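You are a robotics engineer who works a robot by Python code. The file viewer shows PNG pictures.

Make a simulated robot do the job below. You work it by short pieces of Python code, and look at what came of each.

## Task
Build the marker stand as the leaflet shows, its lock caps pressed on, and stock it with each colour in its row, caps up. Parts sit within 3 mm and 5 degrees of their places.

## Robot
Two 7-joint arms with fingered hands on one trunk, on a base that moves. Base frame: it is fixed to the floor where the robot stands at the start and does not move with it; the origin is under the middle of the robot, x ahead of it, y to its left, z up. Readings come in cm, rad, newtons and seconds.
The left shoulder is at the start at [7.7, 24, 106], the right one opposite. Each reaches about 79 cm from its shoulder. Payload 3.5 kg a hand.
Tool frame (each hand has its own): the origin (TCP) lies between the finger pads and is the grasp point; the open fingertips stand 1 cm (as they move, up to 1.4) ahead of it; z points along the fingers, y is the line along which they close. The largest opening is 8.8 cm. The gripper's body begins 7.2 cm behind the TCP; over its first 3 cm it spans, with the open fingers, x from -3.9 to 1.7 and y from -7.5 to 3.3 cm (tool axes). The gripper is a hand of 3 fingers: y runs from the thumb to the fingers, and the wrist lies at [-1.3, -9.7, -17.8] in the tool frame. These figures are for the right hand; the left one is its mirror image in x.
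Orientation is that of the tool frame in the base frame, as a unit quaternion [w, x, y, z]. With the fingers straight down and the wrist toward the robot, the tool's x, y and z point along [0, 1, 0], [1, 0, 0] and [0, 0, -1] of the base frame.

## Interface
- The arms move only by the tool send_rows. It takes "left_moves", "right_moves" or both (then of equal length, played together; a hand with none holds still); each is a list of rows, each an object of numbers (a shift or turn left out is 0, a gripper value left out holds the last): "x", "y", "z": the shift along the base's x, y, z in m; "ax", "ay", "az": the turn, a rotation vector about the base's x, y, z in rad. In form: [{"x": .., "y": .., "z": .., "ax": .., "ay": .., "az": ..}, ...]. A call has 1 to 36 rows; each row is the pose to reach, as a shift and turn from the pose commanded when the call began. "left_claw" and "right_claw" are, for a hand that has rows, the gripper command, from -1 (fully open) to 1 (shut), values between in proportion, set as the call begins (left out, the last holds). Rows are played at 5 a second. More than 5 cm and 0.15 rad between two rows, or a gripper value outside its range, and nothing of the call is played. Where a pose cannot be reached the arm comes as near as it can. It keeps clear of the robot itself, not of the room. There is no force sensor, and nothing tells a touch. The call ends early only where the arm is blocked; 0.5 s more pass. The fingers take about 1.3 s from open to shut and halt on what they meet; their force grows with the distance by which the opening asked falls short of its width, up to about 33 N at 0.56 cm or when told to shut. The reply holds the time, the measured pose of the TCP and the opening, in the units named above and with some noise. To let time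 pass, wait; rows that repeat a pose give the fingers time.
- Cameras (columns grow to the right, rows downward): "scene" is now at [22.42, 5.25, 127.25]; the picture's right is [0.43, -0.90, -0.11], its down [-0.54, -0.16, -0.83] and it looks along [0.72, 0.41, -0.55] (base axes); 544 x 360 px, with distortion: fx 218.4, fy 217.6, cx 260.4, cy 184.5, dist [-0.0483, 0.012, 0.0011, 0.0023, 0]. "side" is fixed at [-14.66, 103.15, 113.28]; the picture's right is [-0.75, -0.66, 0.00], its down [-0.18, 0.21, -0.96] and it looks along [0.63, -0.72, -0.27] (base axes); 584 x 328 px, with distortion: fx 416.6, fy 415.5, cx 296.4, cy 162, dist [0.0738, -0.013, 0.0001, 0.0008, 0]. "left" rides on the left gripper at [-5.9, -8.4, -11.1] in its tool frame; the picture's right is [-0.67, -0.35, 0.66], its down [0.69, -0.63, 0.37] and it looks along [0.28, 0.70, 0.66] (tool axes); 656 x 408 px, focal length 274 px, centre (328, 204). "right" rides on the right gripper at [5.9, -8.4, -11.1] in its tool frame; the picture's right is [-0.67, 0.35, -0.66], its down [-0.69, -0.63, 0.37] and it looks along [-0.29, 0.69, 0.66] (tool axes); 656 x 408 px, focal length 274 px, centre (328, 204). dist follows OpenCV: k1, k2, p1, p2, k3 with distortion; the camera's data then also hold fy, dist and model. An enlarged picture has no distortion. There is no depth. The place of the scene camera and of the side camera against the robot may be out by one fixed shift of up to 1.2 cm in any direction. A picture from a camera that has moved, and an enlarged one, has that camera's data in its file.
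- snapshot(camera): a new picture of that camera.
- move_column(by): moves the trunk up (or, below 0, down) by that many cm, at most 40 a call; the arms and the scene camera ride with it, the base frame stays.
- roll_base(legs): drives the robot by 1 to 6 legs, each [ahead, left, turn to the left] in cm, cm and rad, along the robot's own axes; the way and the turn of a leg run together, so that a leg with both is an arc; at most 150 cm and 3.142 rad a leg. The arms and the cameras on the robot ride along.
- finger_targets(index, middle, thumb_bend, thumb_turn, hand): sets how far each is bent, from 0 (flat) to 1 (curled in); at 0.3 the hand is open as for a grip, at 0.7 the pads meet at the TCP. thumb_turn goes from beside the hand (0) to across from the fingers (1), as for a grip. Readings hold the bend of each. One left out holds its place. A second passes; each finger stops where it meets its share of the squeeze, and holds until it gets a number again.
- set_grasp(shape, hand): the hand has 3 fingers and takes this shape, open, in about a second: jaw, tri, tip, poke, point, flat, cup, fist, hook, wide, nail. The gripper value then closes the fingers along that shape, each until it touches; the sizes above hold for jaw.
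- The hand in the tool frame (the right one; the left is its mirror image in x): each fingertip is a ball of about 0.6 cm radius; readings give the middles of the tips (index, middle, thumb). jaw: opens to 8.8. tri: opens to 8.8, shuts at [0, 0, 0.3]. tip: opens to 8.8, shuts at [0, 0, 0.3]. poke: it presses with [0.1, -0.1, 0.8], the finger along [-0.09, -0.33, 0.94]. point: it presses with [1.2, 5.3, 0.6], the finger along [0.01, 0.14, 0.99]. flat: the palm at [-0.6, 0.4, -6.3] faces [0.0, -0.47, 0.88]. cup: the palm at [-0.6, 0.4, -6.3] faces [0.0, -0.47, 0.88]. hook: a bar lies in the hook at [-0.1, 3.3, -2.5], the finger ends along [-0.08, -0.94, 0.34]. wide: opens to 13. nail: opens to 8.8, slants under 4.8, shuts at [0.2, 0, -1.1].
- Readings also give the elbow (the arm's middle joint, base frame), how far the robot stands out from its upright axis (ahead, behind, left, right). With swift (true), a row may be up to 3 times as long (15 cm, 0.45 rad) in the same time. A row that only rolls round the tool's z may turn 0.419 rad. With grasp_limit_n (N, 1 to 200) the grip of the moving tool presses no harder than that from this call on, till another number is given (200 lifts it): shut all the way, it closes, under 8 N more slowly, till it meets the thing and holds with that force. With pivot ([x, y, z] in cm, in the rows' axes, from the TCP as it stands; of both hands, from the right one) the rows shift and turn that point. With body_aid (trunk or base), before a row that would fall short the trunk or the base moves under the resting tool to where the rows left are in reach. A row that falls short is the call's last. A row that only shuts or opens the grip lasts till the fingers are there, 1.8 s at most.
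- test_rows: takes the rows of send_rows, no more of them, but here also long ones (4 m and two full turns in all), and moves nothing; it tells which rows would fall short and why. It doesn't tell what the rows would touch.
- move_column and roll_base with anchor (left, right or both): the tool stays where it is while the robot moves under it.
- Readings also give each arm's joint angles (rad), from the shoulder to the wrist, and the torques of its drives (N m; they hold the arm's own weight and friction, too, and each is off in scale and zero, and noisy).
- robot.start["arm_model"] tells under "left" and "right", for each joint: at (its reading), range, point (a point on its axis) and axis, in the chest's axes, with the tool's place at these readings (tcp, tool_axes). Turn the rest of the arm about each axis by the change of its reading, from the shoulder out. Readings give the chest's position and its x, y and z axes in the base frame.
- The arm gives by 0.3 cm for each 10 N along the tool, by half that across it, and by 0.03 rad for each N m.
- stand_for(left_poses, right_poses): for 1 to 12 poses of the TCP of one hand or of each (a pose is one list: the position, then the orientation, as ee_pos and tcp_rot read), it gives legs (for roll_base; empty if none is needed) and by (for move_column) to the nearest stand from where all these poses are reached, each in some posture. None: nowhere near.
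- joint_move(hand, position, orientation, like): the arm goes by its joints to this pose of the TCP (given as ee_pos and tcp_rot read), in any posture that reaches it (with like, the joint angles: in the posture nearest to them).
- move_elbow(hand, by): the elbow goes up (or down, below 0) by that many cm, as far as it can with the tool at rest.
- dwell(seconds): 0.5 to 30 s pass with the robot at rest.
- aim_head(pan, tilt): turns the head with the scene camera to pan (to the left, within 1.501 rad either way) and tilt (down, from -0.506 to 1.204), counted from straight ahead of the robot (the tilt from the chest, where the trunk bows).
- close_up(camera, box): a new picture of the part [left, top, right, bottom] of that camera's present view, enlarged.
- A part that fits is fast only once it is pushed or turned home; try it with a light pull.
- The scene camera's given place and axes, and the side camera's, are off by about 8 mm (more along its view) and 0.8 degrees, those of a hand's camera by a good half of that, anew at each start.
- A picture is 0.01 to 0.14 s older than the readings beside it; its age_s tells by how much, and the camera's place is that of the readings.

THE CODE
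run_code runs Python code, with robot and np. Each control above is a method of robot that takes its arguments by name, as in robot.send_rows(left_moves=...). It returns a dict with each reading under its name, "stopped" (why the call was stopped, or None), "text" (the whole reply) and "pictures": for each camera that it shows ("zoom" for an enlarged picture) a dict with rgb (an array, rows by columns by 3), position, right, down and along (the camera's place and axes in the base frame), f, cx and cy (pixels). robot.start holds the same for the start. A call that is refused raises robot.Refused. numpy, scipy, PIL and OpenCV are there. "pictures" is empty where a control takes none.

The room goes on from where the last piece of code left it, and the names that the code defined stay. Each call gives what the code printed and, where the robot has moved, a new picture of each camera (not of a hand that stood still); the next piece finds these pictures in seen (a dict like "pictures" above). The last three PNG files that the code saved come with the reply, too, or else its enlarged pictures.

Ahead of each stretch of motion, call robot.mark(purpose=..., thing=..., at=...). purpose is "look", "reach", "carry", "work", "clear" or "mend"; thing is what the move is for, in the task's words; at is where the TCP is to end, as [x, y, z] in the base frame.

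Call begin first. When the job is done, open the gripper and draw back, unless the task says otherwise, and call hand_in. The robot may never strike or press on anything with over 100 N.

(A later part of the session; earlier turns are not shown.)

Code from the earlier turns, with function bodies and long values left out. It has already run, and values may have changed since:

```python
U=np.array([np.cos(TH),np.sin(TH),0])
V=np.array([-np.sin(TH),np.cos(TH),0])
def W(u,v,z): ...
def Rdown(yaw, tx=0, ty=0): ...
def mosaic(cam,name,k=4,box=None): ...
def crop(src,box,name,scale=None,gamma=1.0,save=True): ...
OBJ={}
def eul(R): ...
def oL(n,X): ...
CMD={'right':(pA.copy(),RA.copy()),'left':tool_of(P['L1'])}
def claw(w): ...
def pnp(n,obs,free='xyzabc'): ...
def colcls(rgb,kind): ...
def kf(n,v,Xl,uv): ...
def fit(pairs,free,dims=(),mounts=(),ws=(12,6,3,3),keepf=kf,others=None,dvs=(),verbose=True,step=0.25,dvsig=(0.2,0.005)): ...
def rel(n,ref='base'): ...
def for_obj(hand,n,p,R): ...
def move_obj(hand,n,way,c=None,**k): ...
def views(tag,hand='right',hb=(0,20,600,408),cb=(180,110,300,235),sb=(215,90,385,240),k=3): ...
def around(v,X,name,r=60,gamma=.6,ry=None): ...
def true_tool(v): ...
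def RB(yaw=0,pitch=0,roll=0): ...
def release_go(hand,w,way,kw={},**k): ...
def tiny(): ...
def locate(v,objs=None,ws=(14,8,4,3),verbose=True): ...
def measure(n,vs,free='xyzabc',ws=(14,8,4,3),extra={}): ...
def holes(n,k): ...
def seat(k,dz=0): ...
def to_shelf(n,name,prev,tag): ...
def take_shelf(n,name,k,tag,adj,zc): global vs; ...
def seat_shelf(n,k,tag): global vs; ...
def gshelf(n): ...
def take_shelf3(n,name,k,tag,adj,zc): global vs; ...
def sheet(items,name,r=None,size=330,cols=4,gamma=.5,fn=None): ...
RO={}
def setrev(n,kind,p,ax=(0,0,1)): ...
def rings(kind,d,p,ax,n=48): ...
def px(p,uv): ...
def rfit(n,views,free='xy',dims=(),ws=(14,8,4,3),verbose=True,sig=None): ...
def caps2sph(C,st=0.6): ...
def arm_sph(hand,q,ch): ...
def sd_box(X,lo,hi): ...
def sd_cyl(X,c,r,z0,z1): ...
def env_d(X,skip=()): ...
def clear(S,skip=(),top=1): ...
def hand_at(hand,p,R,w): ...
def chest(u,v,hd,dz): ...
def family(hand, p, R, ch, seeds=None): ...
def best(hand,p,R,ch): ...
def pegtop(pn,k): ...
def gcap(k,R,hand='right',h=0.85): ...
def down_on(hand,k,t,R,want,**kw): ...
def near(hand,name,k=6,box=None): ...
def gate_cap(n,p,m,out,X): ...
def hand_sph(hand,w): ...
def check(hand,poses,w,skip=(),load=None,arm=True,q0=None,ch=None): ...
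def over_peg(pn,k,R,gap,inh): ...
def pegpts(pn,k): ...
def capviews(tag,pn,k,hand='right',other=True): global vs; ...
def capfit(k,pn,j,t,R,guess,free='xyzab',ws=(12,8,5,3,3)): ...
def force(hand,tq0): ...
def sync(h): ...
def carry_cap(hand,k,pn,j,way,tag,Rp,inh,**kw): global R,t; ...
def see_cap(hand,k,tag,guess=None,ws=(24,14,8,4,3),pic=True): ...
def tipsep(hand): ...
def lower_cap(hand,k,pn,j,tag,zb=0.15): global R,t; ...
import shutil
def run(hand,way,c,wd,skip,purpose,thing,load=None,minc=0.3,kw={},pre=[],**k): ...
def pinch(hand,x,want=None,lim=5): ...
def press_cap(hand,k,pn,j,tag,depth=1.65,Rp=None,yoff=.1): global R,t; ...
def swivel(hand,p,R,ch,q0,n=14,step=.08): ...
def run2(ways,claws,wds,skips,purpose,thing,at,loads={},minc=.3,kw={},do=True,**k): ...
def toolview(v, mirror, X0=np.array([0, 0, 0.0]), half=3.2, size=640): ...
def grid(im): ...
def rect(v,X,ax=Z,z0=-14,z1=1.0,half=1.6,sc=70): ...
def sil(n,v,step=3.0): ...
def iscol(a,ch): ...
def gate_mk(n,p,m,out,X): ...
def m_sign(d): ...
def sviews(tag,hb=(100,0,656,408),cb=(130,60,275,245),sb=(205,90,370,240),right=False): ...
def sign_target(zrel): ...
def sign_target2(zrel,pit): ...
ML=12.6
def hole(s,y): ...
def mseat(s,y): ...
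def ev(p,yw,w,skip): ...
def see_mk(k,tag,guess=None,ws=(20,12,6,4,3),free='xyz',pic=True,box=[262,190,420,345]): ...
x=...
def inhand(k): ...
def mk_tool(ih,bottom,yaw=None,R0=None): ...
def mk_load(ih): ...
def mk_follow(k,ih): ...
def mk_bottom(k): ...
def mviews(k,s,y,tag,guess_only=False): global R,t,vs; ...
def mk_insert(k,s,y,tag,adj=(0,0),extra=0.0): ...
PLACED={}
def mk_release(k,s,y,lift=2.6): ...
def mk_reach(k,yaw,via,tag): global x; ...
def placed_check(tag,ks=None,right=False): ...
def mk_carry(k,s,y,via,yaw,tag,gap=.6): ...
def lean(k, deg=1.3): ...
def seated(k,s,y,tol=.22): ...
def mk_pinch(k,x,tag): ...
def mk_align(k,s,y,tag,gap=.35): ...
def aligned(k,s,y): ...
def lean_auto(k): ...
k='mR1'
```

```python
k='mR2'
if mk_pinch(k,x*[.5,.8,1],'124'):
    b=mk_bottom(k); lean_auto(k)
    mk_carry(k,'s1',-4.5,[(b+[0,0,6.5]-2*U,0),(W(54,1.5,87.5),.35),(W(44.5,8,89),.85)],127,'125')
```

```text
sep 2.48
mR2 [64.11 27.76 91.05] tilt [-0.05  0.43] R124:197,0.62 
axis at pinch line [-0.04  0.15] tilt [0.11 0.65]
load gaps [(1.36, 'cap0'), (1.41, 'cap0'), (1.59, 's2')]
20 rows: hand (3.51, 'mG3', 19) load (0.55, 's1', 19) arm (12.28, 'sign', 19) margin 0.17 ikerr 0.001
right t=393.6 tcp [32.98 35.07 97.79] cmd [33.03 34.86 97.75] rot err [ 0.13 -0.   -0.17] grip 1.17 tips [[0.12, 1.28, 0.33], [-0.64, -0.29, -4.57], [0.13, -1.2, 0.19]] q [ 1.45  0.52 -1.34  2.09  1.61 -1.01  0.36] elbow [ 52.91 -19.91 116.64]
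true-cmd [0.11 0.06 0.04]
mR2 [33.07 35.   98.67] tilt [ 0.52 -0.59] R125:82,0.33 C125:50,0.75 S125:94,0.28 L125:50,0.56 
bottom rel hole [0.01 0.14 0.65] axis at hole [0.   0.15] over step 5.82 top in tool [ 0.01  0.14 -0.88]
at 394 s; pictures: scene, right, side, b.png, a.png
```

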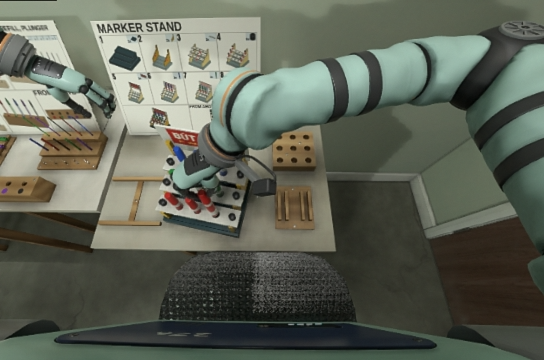

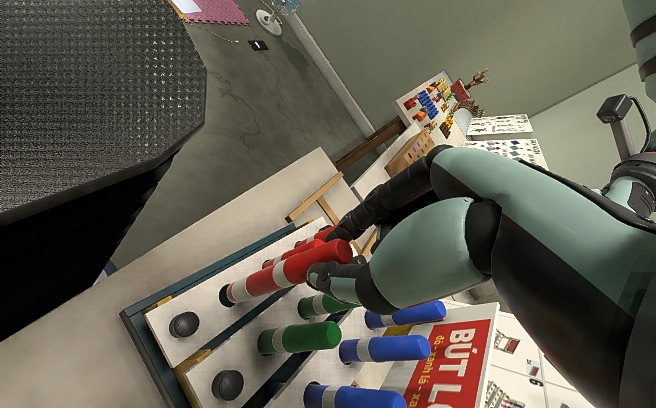

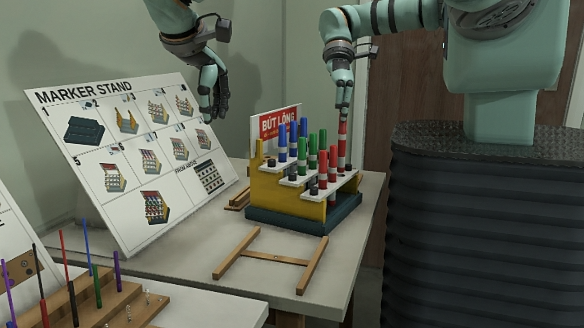

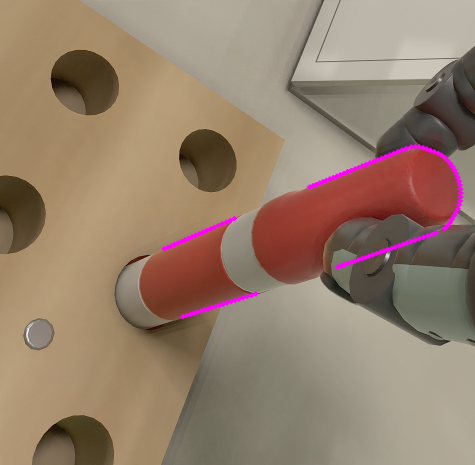

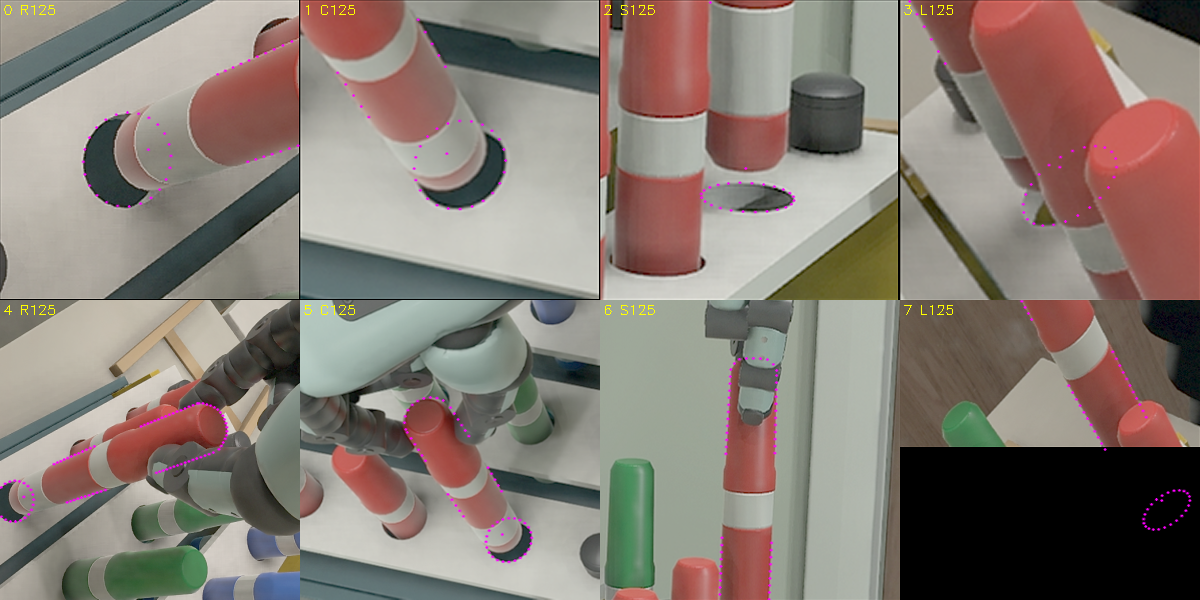

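```python
mk_insert(k,'s1',-4.5,'126'); shutil.copy('a.png','c.png')
if seated(k,'s1',-4.5):
    mk_release('mR2','s1',-4.5,lift=3.5); c,Rc=CMD['right']
    run('right',[(c+[0,0,2.5]-2*V,Rc),(W(49,5,99.5),Rdown(120)),(W(53,-4,100),Rdown(112))],claw(7.0),4.5,[],'clear','red marker',v=3.5,acc=.8,rnd=2)
```

```text
right t=396.1 tcp [33.07 34.86 91.94] cmd [33.06 34.72 91.93] rot err [ 0.24  0.03 -0.17] grip 1.17 tips [[0.12, 1.28, 0.33], [-0.64, -0.29, -4.57], [0.13, -1.2, 0.19]] q [ 1.33  0.49 -1.41  2.04  1.47 -0.96  0.3 ] elbow [ 51.9  -20.49 112.17]
force [-1.63  0.23 -1.21]
true-cmd [0.05 0.1  0.06]
mR2 [33.05 34.95 92.86] tilt [ 0.51 -0.46] R126:68,0.41 C126:40,0.69 S126:70,0.48 L126:37,0.23 
bottom rel hole [-0.03  0.07 -5.16] axis at hole [0.   0.02] over step 0.01 top in tool [-0.03  0.17 -0.87]
seated True
12 rows: hand (2.38, 'mR2', 0) load (99,) arm (10.39, 'sign', 0) margin 0.24 ikerr 0.001
right t=401.1 tcp [ 49.81  18.57 100.04] cmd [ 49.84  18.46 100.  ] rot err [0.29 0.29 0.15] grip 7.24 tips [[-0.07, 4.12, 0.41], [-0.69, -0.29, -3.87], [0.03, -4.23, 0.35]] q [ 1.27  1.29 -1.2   2.25  2.02 -0.97 -0.14] elbow [ 41.61 -39.58 121.41]
at 401 s; pictures: scene, right, side, a.png, c.png
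```

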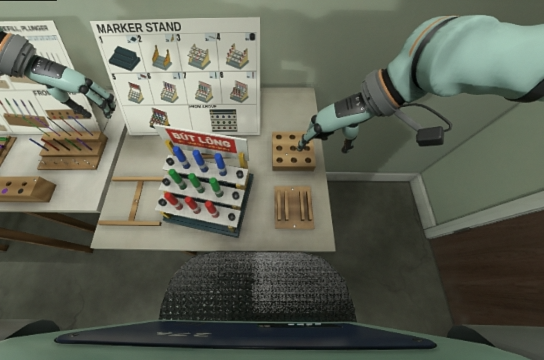

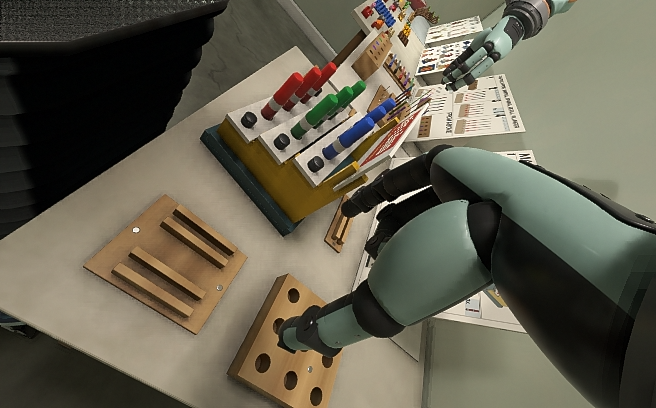

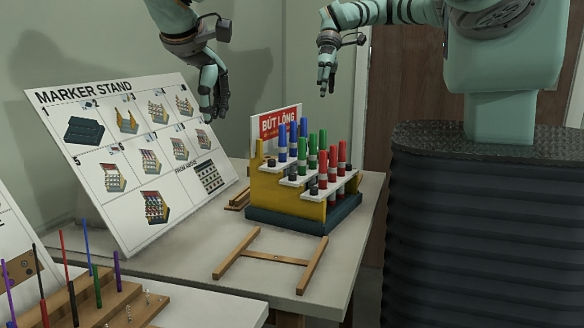

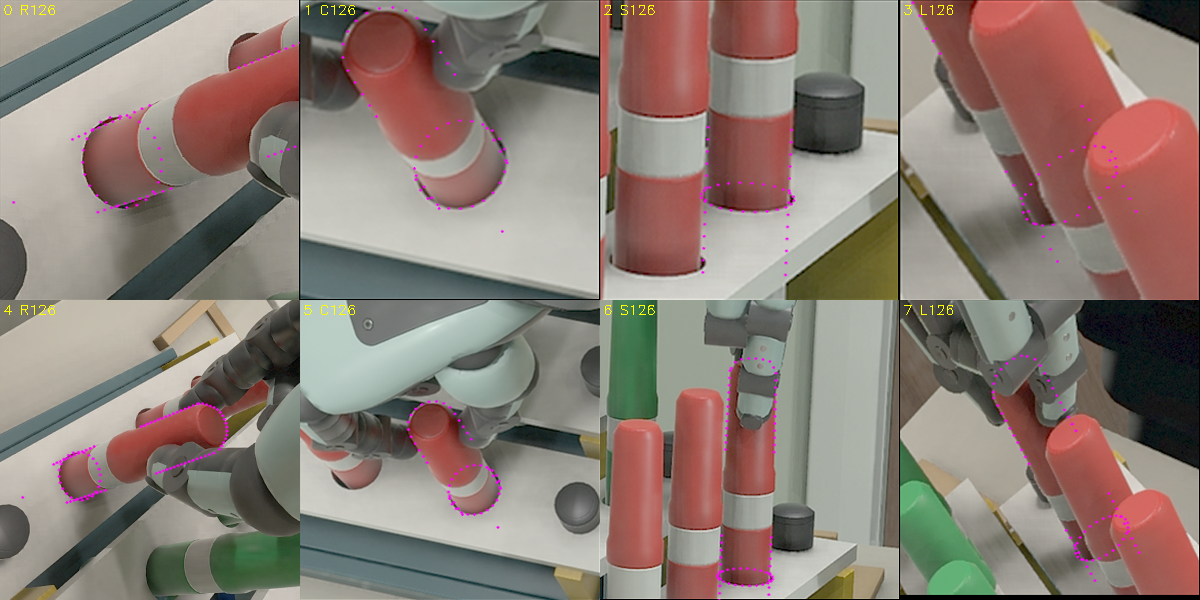

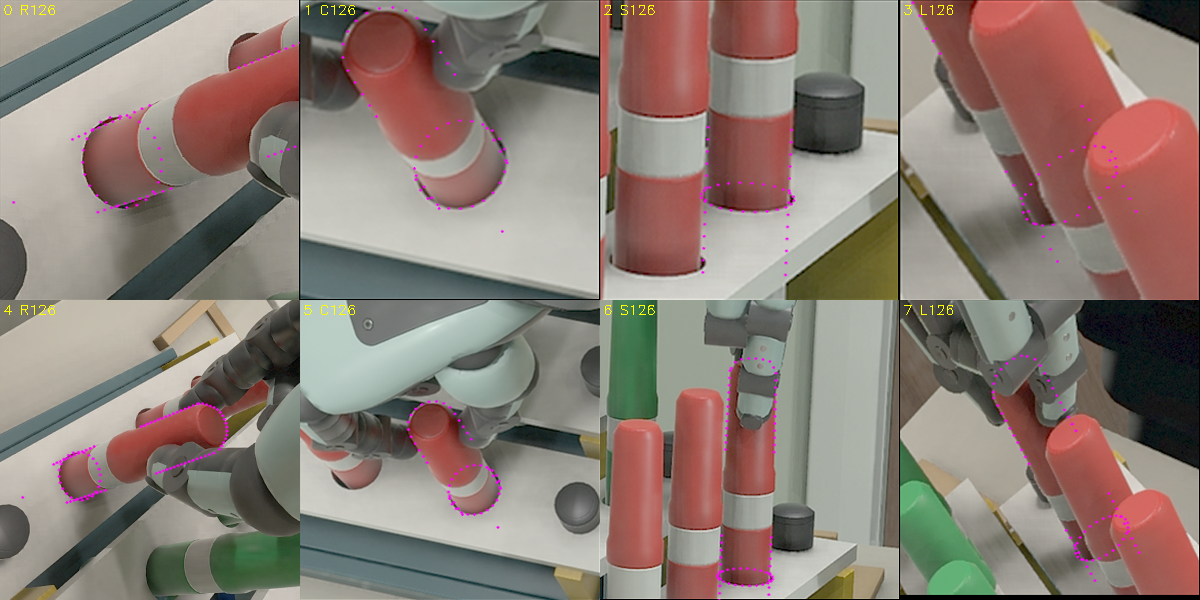

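```python
mosaic('scene','CF',6,[140,100,275,245]); mosaic('side','SF',6,[235,85,375,240]); mosaic('left','LF',3,[290,0,580,240]); mosaic('right','RF',4,[190,40,440,245]); vv=['CF','SF','LF','RF']
fit([(m,v) for m in OBJ for v in vv],{},dvs=['CF','LF','RF'],ws=(14,8,4,3),dvsig=(0.15,0.002),step=.35,verbose=False)
fit([(m,v) for m in OBJ for v in vv],{m:'xyzabc' for m in OBJ},dvs=['CF','LF','RF'],ws=(4,3),dvsig=(0.1,0.002),step=.35,verbose=False)
print('base',OBJ['base']['p'],eul(OBJ['base']['R']))
for m in OBJ:
    if m!='base': print(m,*rel(m))
RBs=OBJ['base']['R']
for k,(pn,j) in dict(cap0=('B',0),cap3=('B',1),cap4=('B',2),cap2=('A',0),cap1=('A',1),cap5=('A',2)).items():
    setrev(k,'cap',pegtop(pn,j)+[0,0,.06]); rfit(k,vv,'xyzab',ws=(6,4,3),sig=(.2,.03),verbose=False); print(k,pn,j,RBs.T@(RO[k]['p']-pegtop(pn,j)),np.degrees(RO[k]['ax'][:2]))
for k,(s,y) in PLACED.items():
    setrev(k,'marker',mseat(s,y)+[0,0,ML]); rfit(k,vv,'xyzab',ws=(10,6,4,3),sig=(.3,.03),verbose=False)
    print(k,s,y,'foot',oL('base',mk_bottom(k)),'top',oL('base',RO[k]['p']),'tilt',np.degrees(np.linalg.norm(RO[k]['ax'][:2])).round(1))
crop('CF',[0,0,810,870],'a',gamma=.75,scale=1.1); crop('SF',[0,0,840,930],'b',gamma=.75,scale=1.0)
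mosaic('scene','CFl',5,[85,10,270,142]); crop('CFl',[0,0,925,660],'c',gamma=.8,scale=1.4)
```

```text
base [37.54 40.58 77.99] [13.1  -0.2   0.13]
A [0.06 8.46 1.37] [-0.37  0.1  -0.37]
B [ 0.04 -8.48  1.39] [-0.1   0.07 -0.07]
s1 [-5.64  0.05  7.43] [-0.1   0.3  -0.06]
s2 [-1.21  0.01  9.42] [-0.44  0.28 -0.06]
s3 [ 3.29  0.06 11.41] [-0.18  0.13 -0.08]
sg [ 6.81  0.13 12.89] [-0.03 -0.08 -0.05]
cap0 B 0 [-0.02 -0.01  0.09] [-0.19  0.26]
cap3 B 1 [-0.01  0.    0.08] [-0.25 -0.11]
cap4 B 2 [-0.01  0.    0.08] [-0.05 -0.51]
cap2 A 0 [-0.02 -0.03  0.09] [-0.22  1.09]
cap1 A 1 [-0.01 -0.01  0.09] [-0.52  1.78]
cap5 A 2 [-0.   -0.01  0.09] [-1.34  2.06]
mB2 s3 4.5 foot [3.27 4.51 6.22] top [ 3.32  4.55 18.82] tilt 0.1
mB3 s3 0 foot [3.25 0.15 6.23] top [ 3.27  0.17 18.83] tilt 0.1
mB1 s3 -4.5 foot [ 3.34 -4.51  6.23] top [ 3.35 -4.51 18.83] tilt 0.2
mG1 s2 4.5 foot [-1.09  4.55  4.23] top [-1.06  4.55 16.83] tilt 0.1
mG2 s2 0 foot [-1.19  0.04  4.21] top [-1.19  0.15 16.81] tilt 0.4
mG3 s2 -4.5 foot [-1.33 -4.47  4.23] top [-1.26 -4.42 16.83] tilt 0.2
mR3 s1 4.5 foot [-5.62  4.54  2.24] top [-5.57  4.57 14.84] tilt 0.0
mR1 s1 0 foot [-5.59 -0.01  2.24] top [-5.6   0.   14.84] tilt 0.2
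mR2 s1 -4.5 foot [-5.73 -4.4   2.24] top [-5.69 -4.41 14.84] tilt 0.2
at 401 s; pictures: a.png, b.png, c.png
```

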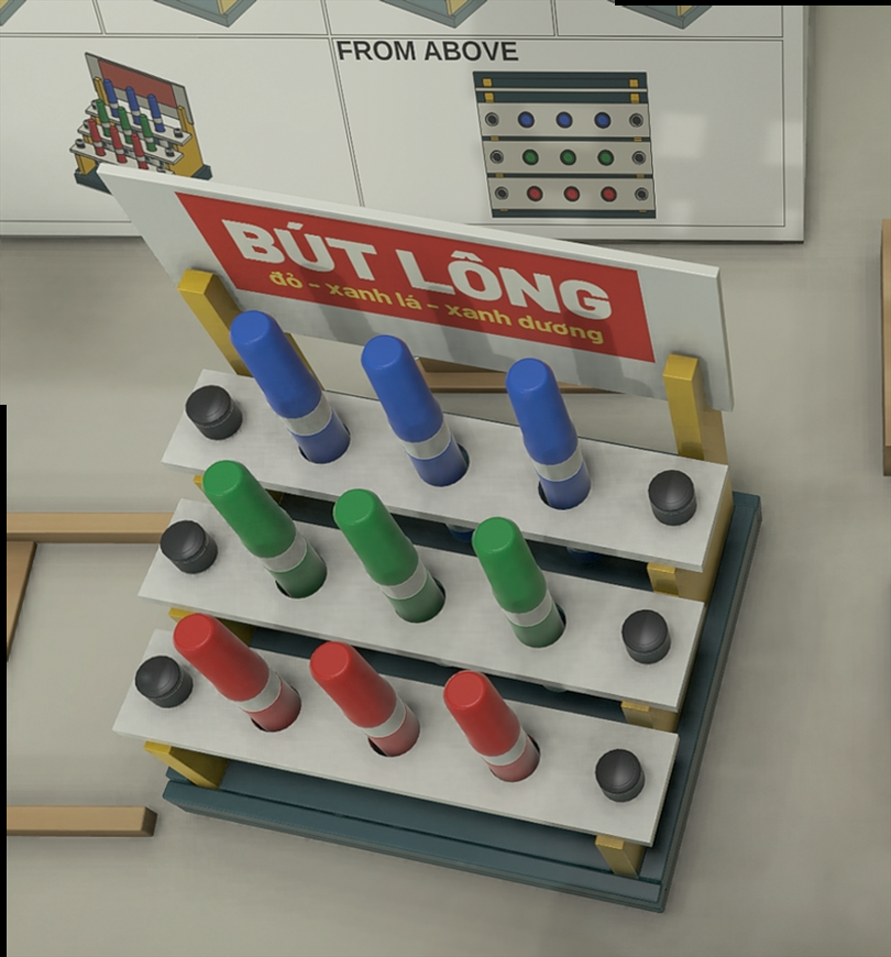

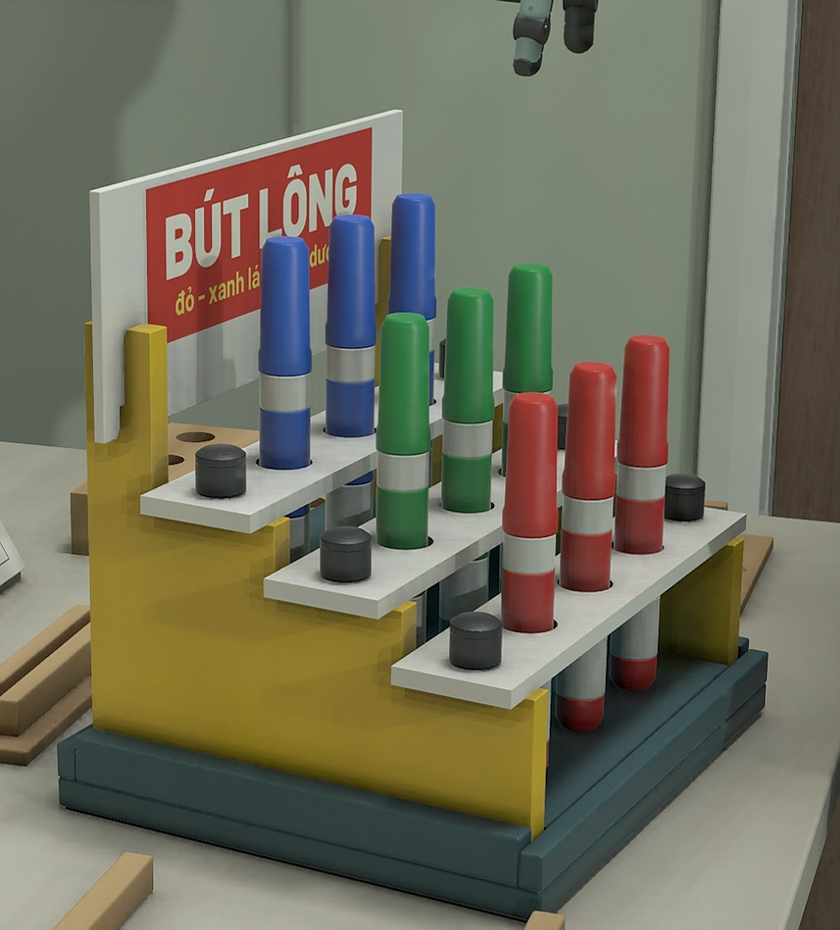

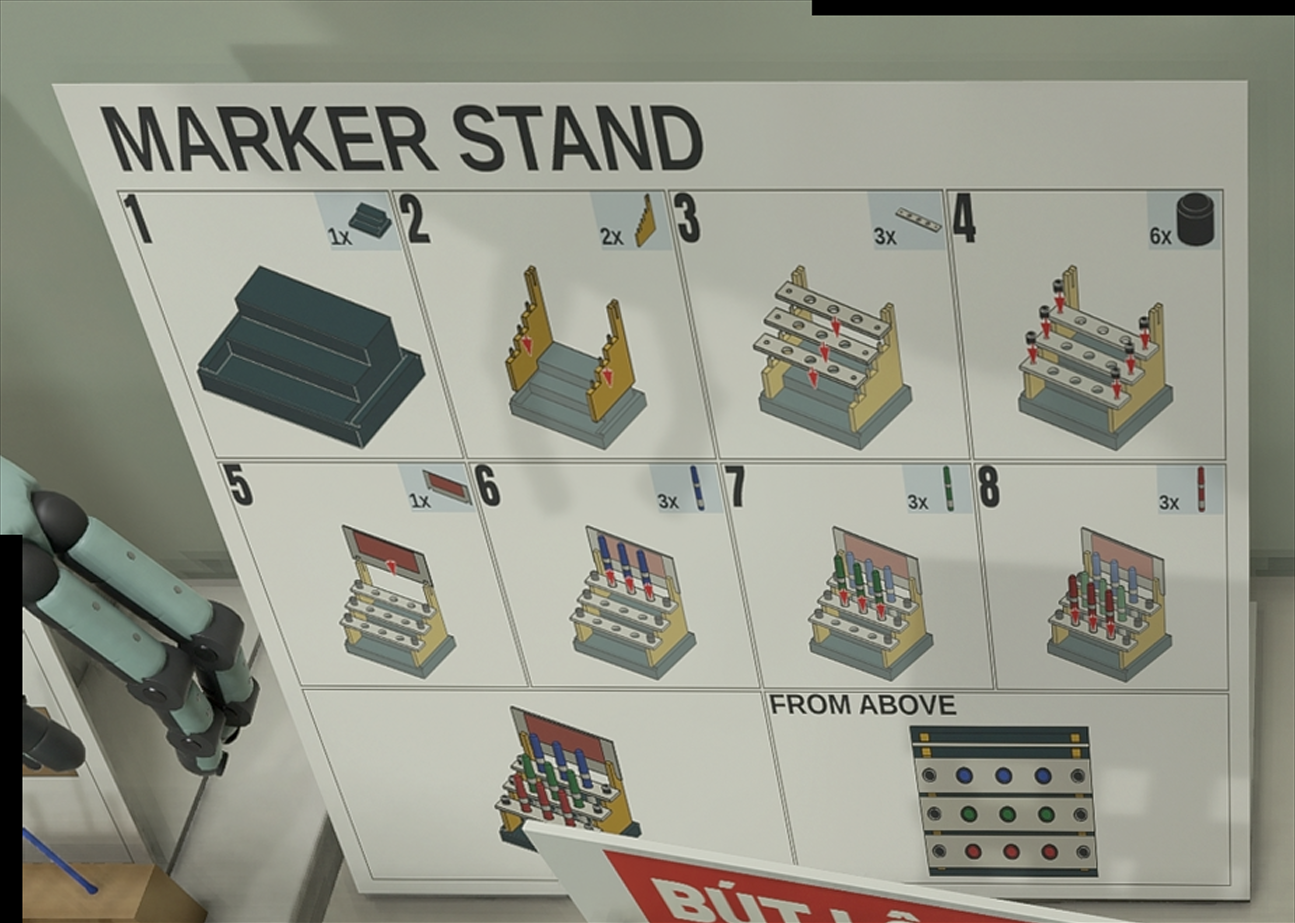

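Request:
hand_in()

```text
Handed in.
```

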